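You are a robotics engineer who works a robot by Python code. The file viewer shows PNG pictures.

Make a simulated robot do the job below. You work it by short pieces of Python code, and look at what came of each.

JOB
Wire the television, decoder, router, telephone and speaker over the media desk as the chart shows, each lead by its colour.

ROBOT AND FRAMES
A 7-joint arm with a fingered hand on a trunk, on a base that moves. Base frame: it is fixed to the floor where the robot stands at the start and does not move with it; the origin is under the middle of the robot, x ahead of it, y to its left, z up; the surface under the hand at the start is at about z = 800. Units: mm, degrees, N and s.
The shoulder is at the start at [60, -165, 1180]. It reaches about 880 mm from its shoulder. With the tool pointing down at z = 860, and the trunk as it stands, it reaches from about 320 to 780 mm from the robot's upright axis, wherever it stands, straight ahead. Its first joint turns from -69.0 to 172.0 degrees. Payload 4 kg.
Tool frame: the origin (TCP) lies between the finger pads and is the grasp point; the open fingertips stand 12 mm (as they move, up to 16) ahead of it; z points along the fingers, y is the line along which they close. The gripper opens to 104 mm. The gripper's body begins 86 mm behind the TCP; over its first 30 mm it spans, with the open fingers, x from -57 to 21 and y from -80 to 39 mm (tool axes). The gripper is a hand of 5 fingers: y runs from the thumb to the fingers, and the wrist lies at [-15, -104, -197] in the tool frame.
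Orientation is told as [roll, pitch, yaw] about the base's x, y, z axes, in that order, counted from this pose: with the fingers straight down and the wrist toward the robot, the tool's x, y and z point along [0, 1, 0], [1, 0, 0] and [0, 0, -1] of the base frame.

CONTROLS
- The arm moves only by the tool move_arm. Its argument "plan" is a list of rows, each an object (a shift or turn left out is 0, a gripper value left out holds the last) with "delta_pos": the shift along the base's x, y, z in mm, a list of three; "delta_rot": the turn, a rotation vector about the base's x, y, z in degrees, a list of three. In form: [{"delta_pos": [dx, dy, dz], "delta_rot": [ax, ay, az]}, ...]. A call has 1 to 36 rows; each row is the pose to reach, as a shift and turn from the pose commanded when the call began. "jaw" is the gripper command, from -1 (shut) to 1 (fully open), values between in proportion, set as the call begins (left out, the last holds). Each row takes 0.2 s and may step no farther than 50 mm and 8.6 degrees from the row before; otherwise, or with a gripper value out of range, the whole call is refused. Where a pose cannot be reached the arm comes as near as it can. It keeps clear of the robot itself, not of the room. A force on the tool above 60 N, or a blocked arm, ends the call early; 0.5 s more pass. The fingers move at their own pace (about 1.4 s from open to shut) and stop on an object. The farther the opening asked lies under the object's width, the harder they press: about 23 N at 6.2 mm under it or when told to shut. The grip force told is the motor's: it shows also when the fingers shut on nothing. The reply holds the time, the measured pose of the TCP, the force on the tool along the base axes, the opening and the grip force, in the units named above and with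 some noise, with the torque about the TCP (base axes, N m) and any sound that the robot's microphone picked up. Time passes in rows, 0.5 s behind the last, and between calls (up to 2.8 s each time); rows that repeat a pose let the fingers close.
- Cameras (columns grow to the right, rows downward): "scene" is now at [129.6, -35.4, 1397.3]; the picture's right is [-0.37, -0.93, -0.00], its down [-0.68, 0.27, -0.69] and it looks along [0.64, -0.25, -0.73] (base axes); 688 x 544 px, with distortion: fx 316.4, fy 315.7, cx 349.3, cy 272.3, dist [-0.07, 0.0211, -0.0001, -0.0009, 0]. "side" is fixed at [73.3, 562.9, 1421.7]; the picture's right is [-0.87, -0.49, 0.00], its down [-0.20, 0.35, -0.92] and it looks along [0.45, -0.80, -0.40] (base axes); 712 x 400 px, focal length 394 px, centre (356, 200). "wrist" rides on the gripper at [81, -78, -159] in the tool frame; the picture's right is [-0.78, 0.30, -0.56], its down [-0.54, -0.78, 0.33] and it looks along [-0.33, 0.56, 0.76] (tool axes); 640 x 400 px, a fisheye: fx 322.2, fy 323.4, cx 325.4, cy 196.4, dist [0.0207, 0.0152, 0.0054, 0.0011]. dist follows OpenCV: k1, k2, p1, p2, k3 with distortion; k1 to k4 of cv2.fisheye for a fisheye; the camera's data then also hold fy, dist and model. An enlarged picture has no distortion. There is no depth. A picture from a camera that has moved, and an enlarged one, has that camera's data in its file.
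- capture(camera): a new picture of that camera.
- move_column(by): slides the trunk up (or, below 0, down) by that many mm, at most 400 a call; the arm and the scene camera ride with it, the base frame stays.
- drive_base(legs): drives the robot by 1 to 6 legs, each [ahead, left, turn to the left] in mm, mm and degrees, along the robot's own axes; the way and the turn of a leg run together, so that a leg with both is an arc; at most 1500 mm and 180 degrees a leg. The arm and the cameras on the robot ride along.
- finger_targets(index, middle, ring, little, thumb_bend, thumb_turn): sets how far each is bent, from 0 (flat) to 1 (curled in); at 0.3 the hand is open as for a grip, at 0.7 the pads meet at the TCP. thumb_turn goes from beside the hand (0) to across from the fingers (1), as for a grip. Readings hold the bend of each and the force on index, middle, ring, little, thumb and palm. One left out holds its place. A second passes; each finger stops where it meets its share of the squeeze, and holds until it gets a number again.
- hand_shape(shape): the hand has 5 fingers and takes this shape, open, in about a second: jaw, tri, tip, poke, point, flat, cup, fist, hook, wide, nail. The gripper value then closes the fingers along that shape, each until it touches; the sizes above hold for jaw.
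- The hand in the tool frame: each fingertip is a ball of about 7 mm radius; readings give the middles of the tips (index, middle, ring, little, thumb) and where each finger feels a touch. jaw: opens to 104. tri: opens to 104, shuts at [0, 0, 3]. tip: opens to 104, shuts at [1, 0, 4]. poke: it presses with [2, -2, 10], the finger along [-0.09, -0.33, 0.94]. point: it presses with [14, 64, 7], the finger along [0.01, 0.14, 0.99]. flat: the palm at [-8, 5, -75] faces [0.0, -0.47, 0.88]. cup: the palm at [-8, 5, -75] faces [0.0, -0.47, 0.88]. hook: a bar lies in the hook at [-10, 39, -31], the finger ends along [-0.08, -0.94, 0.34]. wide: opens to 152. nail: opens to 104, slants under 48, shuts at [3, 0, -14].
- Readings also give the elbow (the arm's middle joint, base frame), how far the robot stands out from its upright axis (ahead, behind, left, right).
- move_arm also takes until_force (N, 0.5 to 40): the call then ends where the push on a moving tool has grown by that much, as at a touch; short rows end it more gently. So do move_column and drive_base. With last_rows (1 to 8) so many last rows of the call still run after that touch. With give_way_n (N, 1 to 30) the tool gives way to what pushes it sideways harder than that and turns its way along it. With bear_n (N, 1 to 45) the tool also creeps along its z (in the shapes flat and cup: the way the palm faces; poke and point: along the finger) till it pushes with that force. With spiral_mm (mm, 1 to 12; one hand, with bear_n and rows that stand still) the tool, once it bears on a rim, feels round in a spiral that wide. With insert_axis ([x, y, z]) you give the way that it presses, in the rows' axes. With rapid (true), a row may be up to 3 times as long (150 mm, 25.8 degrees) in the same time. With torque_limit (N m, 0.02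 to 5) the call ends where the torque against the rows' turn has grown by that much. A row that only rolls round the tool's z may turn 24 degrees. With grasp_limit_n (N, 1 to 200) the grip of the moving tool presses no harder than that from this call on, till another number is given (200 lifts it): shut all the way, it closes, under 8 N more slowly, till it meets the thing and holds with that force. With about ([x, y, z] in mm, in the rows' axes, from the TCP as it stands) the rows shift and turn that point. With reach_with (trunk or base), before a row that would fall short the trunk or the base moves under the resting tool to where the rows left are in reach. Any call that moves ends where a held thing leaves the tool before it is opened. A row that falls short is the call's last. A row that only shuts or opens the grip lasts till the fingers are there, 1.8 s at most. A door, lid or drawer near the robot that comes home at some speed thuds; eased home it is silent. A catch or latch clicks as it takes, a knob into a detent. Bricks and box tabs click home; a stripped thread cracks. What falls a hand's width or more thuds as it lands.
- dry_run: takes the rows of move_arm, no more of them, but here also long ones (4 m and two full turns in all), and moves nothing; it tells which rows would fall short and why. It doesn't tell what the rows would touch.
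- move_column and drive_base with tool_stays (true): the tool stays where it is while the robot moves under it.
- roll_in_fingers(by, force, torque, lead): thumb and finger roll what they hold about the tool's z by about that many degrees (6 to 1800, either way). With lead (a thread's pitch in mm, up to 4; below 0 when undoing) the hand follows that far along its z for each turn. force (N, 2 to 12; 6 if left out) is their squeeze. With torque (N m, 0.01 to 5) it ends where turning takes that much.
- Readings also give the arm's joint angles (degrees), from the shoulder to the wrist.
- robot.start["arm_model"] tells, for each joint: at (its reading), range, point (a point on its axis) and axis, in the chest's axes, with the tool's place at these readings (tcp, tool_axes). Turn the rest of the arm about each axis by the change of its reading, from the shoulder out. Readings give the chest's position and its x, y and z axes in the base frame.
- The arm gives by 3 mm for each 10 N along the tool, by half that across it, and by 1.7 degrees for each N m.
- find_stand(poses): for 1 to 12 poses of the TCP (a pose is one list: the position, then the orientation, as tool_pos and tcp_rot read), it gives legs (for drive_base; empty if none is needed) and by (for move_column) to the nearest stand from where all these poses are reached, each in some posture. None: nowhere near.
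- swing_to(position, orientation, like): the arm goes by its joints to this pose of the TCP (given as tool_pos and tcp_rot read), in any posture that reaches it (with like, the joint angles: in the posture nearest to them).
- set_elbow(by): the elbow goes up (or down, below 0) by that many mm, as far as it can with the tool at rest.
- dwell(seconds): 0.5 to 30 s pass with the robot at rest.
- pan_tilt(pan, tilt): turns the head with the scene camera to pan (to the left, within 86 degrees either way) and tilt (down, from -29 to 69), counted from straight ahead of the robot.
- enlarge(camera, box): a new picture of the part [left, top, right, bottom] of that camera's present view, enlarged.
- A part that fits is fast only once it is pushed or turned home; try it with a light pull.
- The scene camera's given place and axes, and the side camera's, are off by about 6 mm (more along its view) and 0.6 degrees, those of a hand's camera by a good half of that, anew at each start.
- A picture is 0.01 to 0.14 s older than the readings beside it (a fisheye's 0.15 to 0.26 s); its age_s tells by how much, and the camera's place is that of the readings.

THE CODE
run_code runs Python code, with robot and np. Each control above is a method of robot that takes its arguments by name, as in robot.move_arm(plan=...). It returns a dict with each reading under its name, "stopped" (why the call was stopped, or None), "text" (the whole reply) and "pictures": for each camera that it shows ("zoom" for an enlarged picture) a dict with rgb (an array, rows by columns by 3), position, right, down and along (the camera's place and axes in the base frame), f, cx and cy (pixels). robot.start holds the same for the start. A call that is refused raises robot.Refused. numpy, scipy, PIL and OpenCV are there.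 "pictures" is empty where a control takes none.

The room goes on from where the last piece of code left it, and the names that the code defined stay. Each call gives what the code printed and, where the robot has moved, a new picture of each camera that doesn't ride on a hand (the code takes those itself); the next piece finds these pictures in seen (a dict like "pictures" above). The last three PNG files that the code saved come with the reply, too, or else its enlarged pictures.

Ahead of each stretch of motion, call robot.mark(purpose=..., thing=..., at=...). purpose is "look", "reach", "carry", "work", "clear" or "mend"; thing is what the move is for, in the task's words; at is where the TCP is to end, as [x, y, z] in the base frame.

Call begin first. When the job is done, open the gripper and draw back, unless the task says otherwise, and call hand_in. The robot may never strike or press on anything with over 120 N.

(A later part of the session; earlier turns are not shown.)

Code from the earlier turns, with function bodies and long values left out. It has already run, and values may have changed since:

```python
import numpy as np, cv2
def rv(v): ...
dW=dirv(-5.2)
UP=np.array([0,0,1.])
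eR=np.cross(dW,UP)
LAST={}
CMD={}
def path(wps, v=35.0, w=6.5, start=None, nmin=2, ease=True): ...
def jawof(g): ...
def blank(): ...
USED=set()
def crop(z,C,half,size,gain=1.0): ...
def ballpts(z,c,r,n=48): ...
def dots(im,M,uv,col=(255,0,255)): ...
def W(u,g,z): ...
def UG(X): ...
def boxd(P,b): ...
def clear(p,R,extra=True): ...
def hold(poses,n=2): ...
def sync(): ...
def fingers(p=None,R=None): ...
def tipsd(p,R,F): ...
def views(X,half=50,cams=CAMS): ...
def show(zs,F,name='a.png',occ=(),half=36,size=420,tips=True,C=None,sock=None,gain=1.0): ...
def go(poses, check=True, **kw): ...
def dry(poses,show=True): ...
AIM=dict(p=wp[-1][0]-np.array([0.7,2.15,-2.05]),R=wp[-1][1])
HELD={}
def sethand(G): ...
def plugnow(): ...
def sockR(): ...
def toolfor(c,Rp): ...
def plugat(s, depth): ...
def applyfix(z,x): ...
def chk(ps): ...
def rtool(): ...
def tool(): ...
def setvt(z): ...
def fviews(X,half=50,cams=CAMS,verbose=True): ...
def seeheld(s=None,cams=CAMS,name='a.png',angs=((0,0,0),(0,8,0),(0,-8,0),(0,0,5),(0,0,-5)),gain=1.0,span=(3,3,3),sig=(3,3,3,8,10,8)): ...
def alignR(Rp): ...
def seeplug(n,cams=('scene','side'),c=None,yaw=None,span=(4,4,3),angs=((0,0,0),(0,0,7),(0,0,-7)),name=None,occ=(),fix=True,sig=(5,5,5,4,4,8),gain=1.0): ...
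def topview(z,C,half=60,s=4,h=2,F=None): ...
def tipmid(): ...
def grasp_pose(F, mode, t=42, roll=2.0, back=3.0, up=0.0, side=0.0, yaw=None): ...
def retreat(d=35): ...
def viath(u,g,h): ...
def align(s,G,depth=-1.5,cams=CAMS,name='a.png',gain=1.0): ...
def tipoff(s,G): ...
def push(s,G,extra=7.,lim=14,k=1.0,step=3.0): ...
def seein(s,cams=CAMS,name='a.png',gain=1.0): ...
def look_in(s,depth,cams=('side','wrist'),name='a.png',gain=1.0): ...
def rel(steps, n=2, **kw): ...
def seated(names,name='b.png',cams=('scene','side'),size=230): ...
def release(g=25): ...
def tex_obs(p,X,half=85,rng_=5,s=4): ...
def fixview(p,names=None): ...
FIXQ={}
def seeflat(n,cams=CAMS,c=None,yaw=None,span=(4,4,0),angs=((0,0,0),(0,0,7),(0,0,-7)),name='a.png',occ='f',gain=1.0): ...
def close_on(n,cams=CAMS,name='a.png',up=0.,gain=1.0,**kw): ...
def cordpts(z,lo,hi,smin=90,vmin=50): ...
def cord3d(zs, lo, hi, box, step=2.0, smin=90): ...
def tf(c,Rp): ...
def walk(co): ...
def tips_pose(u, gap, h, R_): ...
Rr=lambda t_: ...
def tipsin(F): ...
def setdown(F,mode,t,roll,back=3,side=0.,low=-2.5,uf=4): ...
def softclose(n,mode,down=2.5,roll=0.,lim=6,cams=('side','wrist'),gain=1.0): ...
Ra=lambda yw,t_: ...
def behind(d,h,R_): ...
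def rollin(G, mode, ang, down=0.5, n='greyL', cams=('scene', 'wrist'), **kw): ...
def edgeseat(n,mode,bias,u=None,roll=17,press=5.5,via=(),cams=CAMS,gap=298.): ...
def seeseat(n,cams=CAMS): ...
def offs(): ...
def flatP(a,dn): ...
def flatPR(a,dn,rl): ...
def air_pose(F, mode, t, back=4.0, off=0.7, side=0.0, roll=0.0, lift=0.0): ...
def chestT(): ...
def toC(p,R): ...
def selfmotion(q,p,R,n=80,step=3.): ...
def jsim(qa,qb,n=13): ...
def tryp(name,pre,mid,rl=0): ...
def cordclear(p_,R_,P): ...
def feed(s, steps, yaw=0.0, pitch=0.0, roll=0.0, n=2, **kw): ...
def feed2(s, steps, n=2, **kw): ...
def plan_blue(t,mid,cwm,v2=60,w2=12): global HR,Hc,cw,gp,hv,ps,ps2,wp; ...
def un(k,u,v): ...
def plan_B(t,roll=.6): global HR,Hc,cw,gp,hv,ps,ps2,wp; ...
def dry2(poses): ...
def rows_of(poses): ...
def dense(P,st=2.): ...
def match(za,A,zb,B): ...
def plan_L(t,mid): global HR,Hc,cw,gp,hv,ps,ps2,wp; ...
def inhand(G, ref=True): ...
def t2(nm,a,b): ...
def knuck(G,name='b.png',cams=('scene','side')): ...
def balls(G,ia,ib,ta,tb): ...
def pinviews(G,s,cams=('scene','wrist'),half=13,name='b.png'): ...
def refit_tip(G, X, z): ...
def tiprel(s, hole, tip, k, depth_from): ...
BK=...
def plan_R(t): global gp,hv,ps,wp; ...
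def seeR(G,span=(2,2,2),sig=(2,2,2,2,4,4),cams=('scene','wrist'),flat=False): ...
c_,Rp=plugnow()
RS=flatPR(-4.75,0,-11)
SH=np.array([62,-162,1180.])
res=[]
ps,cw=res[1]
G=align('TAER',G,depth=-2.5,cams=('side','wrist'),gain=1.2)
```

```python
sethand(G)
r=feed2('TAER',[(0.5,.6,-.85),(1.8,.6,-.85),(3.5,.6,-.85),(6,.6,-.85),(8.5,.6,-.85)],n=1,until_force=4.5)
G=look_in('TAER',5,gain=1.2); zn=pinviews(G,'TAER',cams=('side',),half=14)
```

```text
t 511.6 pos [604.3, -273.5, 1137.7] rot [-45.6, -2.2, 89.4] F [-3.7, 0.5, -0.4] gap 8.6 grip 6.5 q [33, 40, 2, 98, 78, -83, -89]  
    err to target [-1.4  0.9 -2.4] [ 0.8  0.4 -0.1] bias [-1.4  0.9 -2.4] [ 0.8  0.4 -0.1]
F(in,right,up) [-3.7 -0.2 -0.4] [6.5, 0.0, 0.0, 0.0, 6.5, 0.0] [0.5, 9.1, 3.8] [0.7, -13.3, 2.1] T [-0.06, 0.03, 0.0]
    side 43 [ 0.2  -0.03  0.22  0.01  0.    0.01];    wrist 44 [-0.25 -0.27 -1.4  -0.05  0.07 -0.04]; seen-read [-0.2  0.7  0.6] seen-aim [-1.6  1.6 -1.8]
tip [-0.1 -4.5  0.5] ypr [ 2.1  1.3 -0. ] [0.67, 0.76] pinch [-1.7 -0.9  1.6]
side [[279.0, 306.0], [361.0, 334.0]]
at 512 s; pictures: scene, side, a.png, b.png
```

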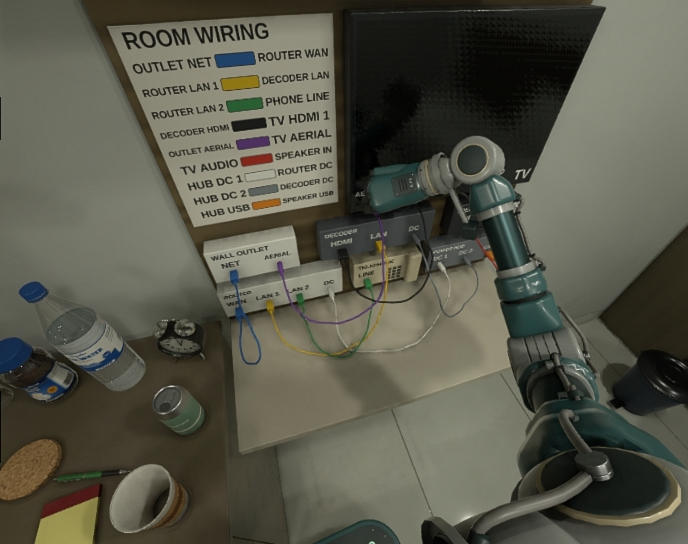

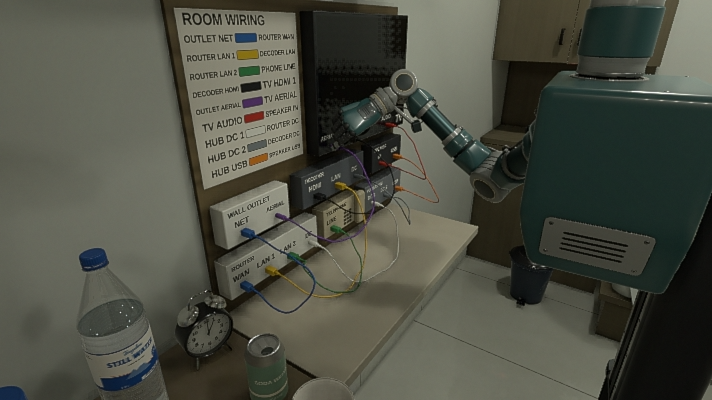

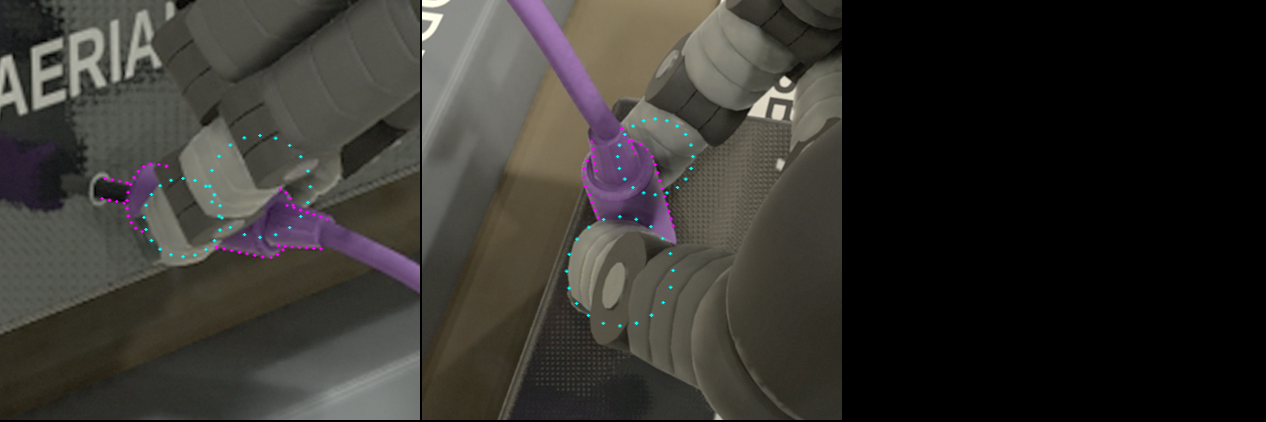

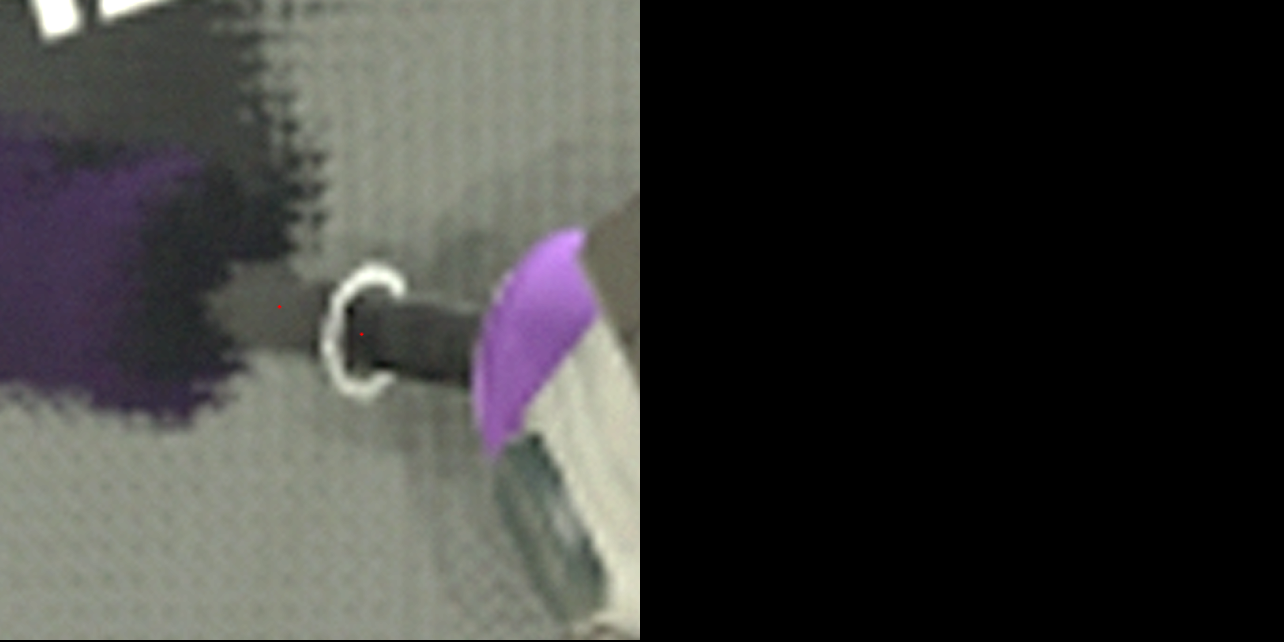

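```python
r=feed2('TAER',[(0.5,0,0),(2.5,0,0),(5.5,0,0),(8.5,0,0,.5),(11.5,.1,0,1.2),(14.5,.2,0,2)],grasp_limit_n=19)
G=look_in('TAER',13,gain=1.2)
```

```text
t 513.3 pos [615.8, -275.6, 1137.9] rot [-45.8, -1.8, 91.6] F [-11.4, 1.7, 0.3] gap 7.4 grip 18.6 q [36, 40, 1, 93, 79, -84, -93]  
    heard snap
    err to target [-4.3  1.2 -2.2] [0.4 0.2 0.1] bias [-4.3  1.2 -2.2] [0.4 0.2 0.1]
F(in,right,up) [-12.   -1.4   0.1] [19.9, 0.1, 0.1, 0.0, 18.8, 0.0] [0.5, 9.1, 3.8] [2.7, -11.1, 1.9] T [0.0, 0.01, 0.01]
    side 42 [ 0.2  -0.03  0.21  0.01  0.    0.01];    wrist 44 [ 0.52 -0.14 -0.35 -0.16  0.05  0.24]; seen-read [0.  1.6 1.1] seen-aim [-4.3  2.8 -1.1]
tip [  0.6 -13.7   1.5] ypr [-0.3  2.2  0. ] [0.67, 0.88] pinch [ 0.2 -0.7  1.2]
at 513 s; pictures: scene, side, a.png
```

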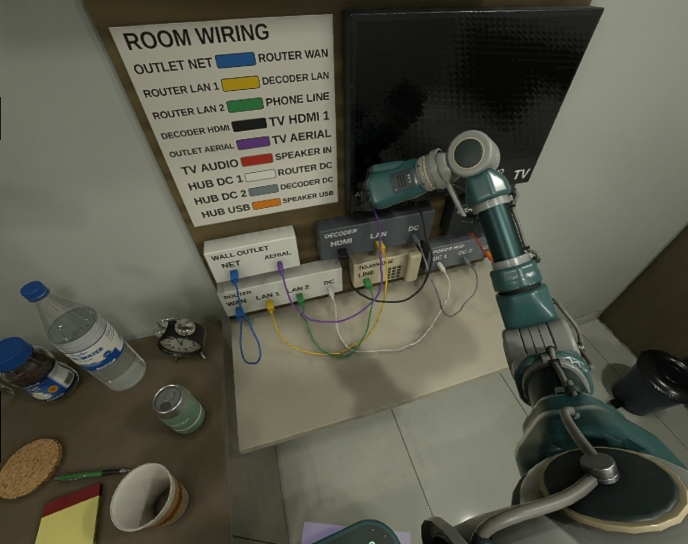

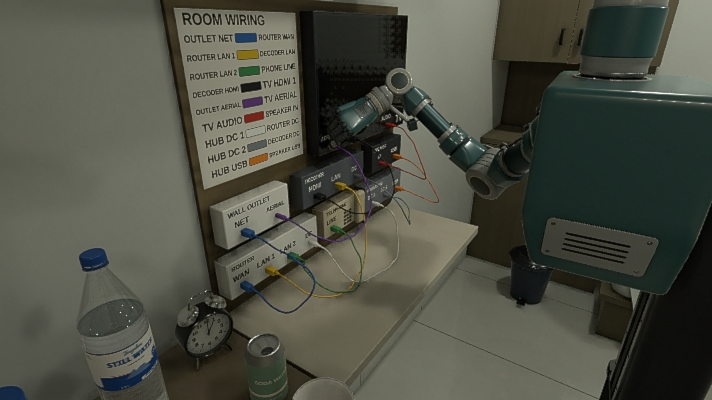

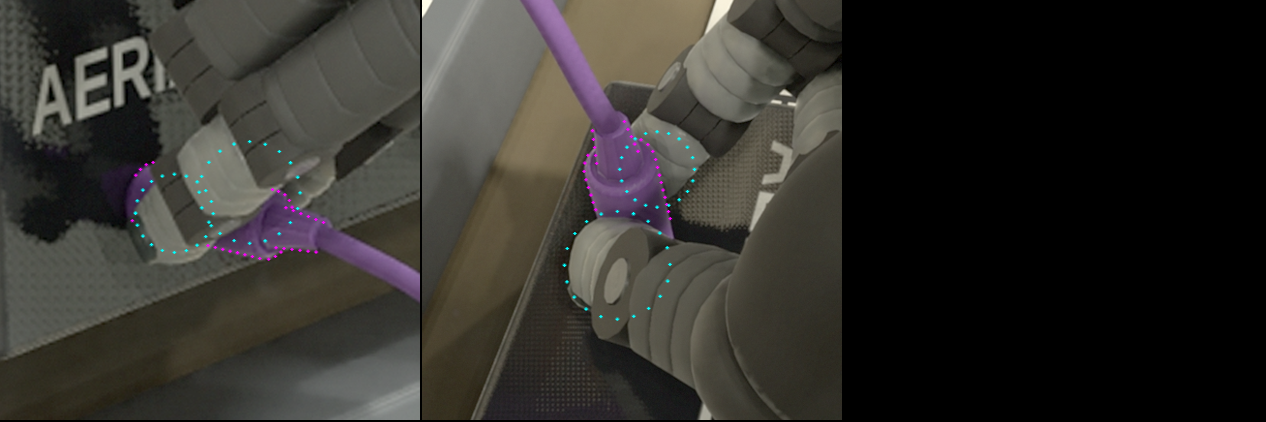

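```python
r=feed2('TAER',[(-4,-.2,0,-.7),(-8,-.4,0,-1.5),(-10.8,-.4,0,-2)])
G=look_in('TAER',14,gain=1.2)
```

```text
t 514.4 pos [613.0, -276.2, 1137.4] rot [-46.1, -1.8, 89.5] F [6.2, -1.6, -0.3] gap 6.6 grip 18.6 q [34, 40, 2, 97, 78, -82, -90]  
    err to target [ 3.6 -1.3 -2.7] [ 0.4 -0.1  0. ] bias [ 3.6 -1.3 -2.7] [ 0.4 -0.1  0. ]
F(in,right,up) [5.9 0.3 0.6] [16.7, 0.1, 0.1, 0.0, 17.0, 0.0] [0.5, 9.1, 3.8] [-0.7, -11.1, 2.0] T [-0.04, -0.03, -0.04]
    side 42 [ 0.2  -0.03  0.22  0.01  0.    0.01];    wrist 42 [ 1.41  1.56 -0.38  0.08  0.17 -0.01]; seen-read [0.5 2.8 0.5] seen-aim [ 4.   1.5 -2.3]
tip [ -0.4 -13.7   1. ] ypr [ 0.8  2.3 -0. ] [0.73, 0.9] pinch [-1.  -0.7  1.8]
at 514 s; pictures: scene, side, a.png
```

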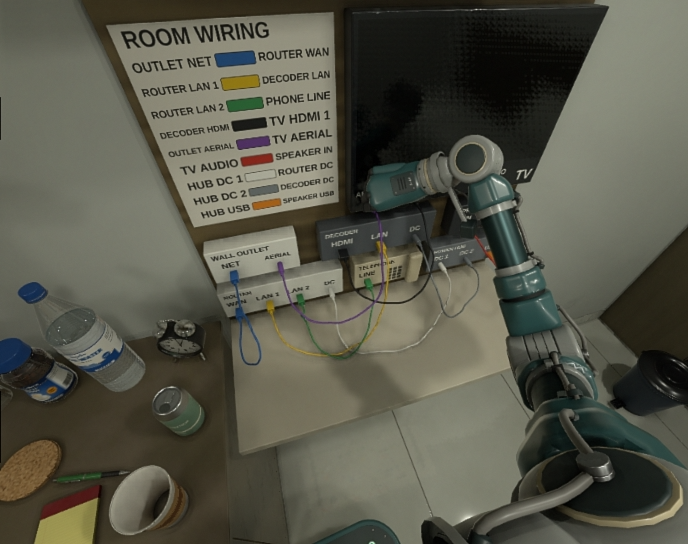

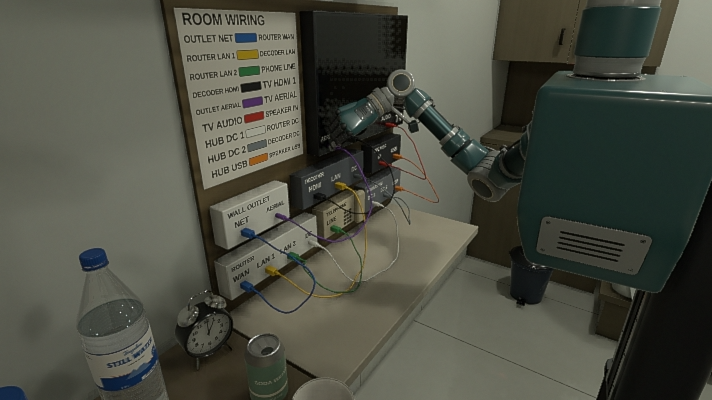

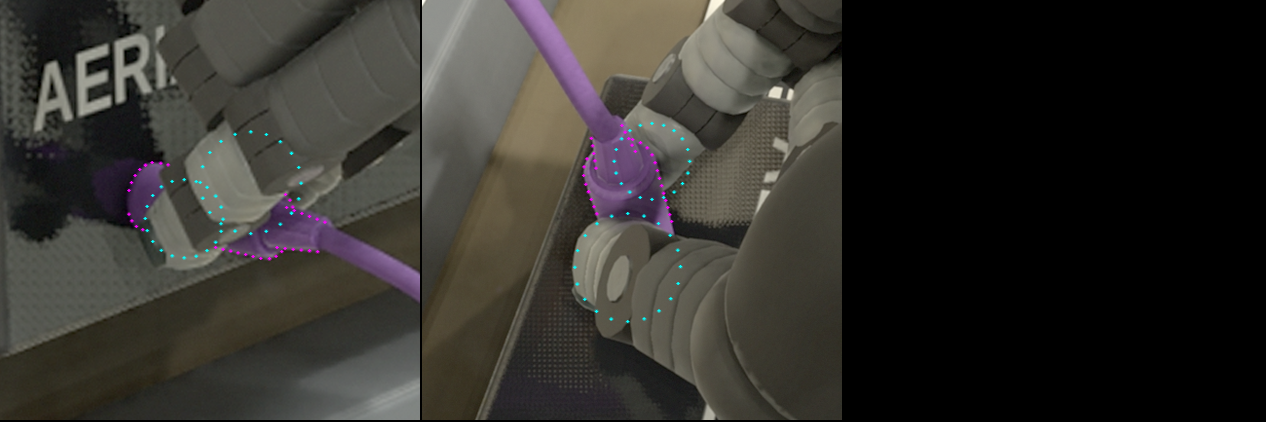

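```python
USED.add('TAER'); CMD.update(AIM); p_,R_=AIM['p']+dW*3,AIM['R']
end=(W(330,200,1270),R_); wp=[(p_+(UP*.75-dW*.66)*45,R_),end]
ps=path(wp,v=30,w=7,start=(p_,R_)); d_=dry2(ps); print(d_); chk(ps[2:])
if d_=='OK':
    robot.mark(purpose='clear',thing='purple lead, plug in TV AERIAL',at=end[0].round().tolist())
    go([(p_,R_)]*2,jaw=jawof(24),grasp_limit_n=200,check=False)
    go(hold(ps,2),jaw=1)
    N1=['NET','WAN','LAN1','DLAN','LAN2','LINE','DHDMI','THDMI1','OAER']; N2=['TAER','TAUD','SIN','DC1','RDC','DC2','DDC','HUSB','SUSB']
    seated(N1,'a.png'); seated(N2,'b.png'); print(len(USED),sorted(USED))
else: blank()
```

```text
OK
rows 9 min clearance (59.6, 'plugTAER') desk 387.9
t 515.3 pos [612.8, -275.1, 1139.5] rot [-46.0, -1.8, 89.5] F [0.5, 0.1, 0.2] gap 14.9 grip 0.1 q [34, 40, 2, 96, 78, -82, -90]  
    err to target [ 0.4  0.1 -0.6] [ 0.4 -0.   0. ] bias [ 0.4  0.1 -0.6] [ 0.4 -0.   0. ]
t 518.1 pos [423.6, -366.1, 1266.7] rot [-46.0, -1.8, 89.6] F [0.9, 0.3, -0.7] gap 91.1 grip 0.0 q [17, 58, 38, 113, 104, -100, -78]  
    err to target [ 0.9  0.1 -3.3] [ 0.4 -0.   0.1] bias [ 0.9  0.1 -3.3] [ 0.4 -0.   0.1]
NET body off face -0.3 [ 0.9 -0.  -2.6] [0.99, 0.72]
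WAN body off face -0.1 [-0.7  0.4 -0.3] [0.83, 0.94]
LAN1 body off face 0.0 [-0.4 -0.2  0.1] [0.74, 0.72]
DLAN body off face 0.5 [0.1 0.3 1.5] [0.86, 0.86]
LAN2 body off face -0.2 [ 1.2 -1.  -2.5] [0.97, 0.7]
LINE body off face 0.1 [-1.  -0.2  2.5] [0.99, 0.86]
DHDMI body off face 0.9 [-1.4  1.2  3.1] [0.46, 0.88]
THDMI1 body off face 0.9 [ 3.3  1.2 -1.5] [0.95, 0.92]
OAER body off face 0.2 [-0.   0.7  0. ] [0.94, 0.93]
TAER body off face 0.4 [ 1.4  1.5 -0. ] [0.91, 0.76]
TAUD body off face 0.0 [ 0.5  1.  -0. ] [0.13, 0.7]
SIN body off face 0.3 [ 1.9  0.6 -0. ] [0.78, 0.72]
DC1 body off face 0.4 [ 0.9  0.7 -0. ] [0.9, 0.68]
RDC body off face 0.9 [-0.5  0.1  0. ] [0.85, 0.79]
DC2 body off face 0.6 [ 1.5  0.8 -0. ] [0.96, 0.49]
DDC body off face 0.9 [ 0.7 -0.9  0. ] [0.89, 0.67]
HUSB body off face 0.9 [ 2.4  0.  -1. ] [0.87, 0.8]
SUSB body off face -0.1 [-0.8  0.5 -0.8] [0.85, 0.91]
18 ['DC1', 'DC2', 'DDC', 'DHDMI', 'DLAN', 'HUSB', 'LAN1', 'LAN2', 'LINE', 'NET', 'OAER', 'RDC', 'SIN', 'SUSB', 'TAER', 'TAUD', 'THDMI1', 'WAN']
at 550 s; pictures: scene, side, a.png, b.png
```

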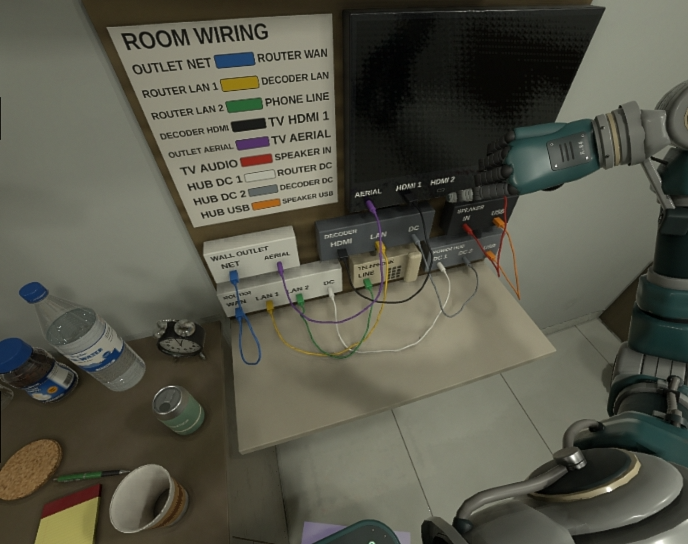

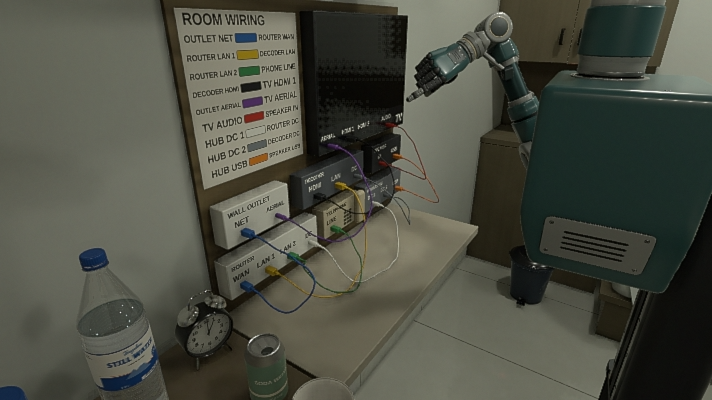

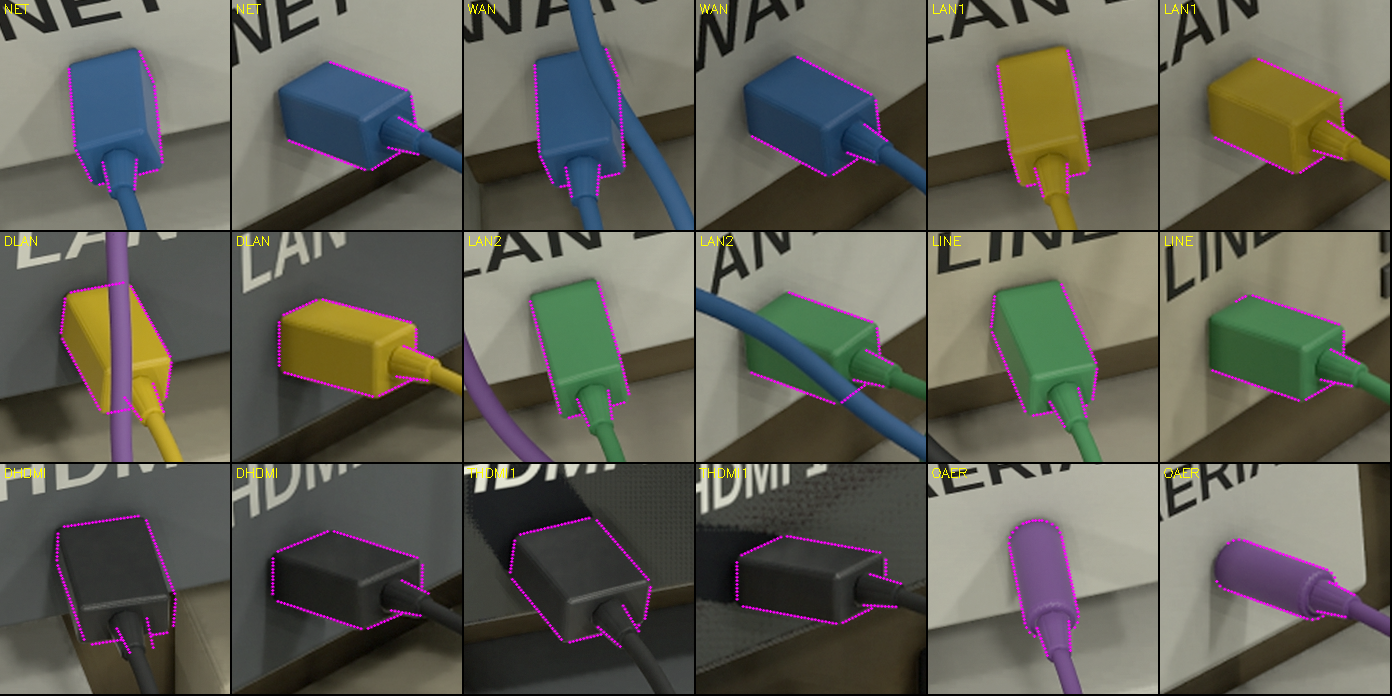

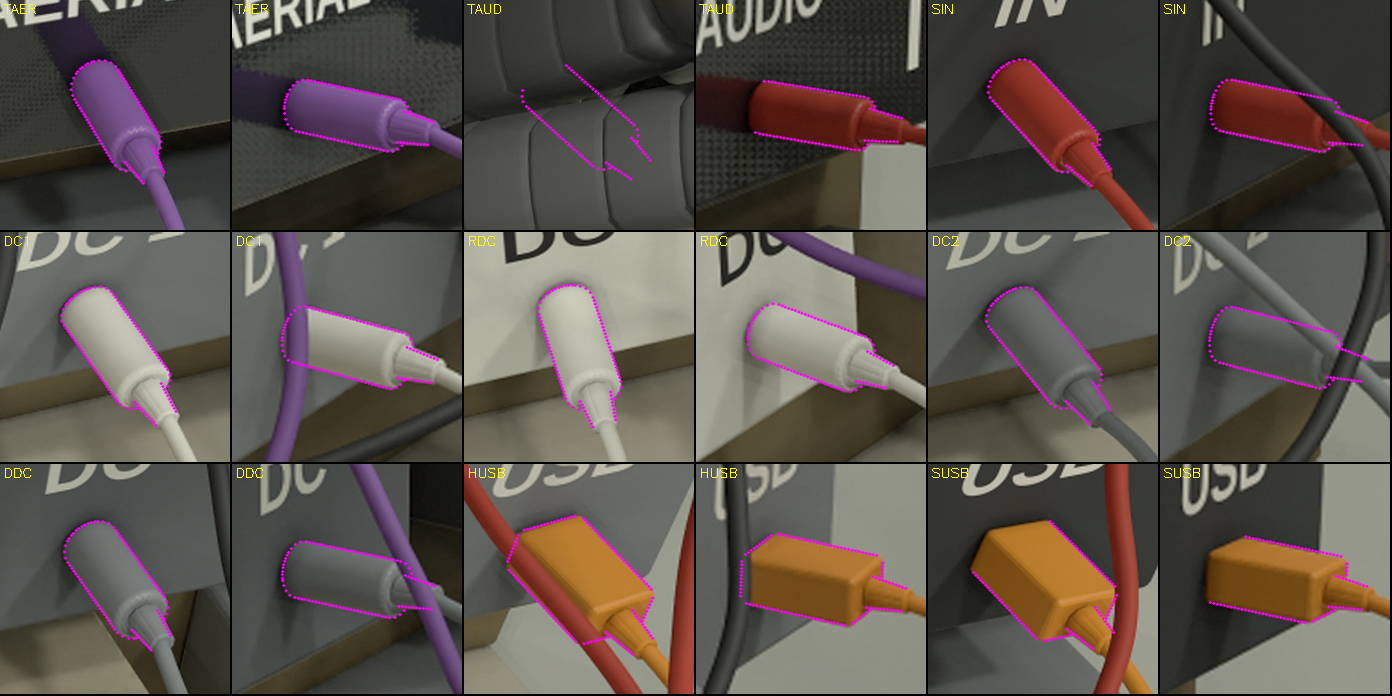

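```python
from PIL import Image
for cam in ("scene","side"):
    r = robot.capture(camera=cam)
    p = r["pictures"][cam]
    im = Image.fromarray(p["rgb"])
    im = im.resize((im.width*2, im.height*2), Image.LANCZOS)
    im.save(f"final_{cam}.png")
print(r["text"][:1500])
```

```text
taken
at 552 s; pictures: final_scene.png, final_side.png
```

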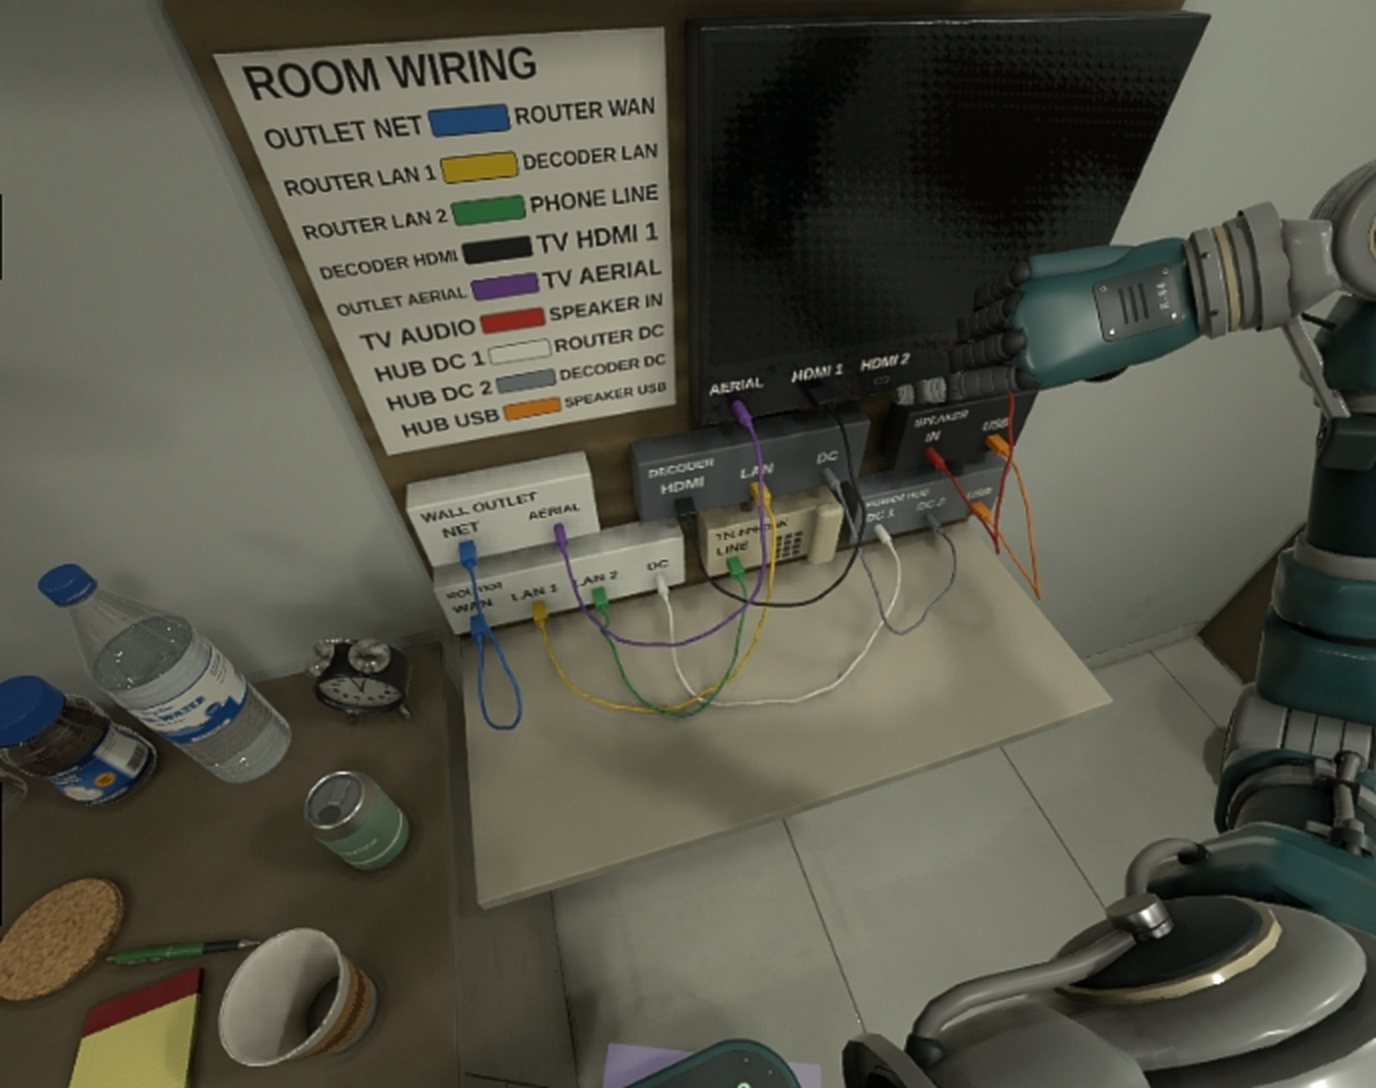

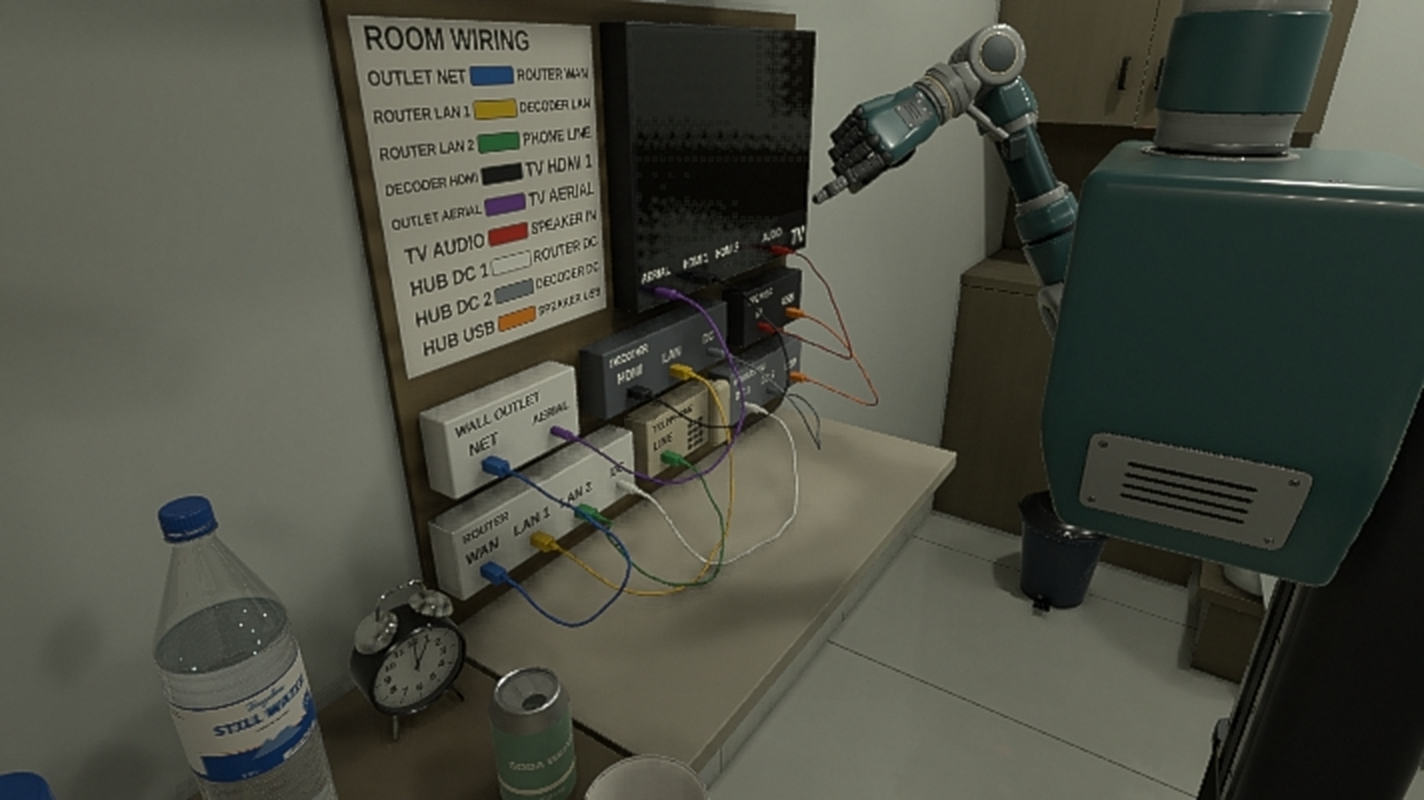

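Request:
hand_in()

```text
Handed in.
```

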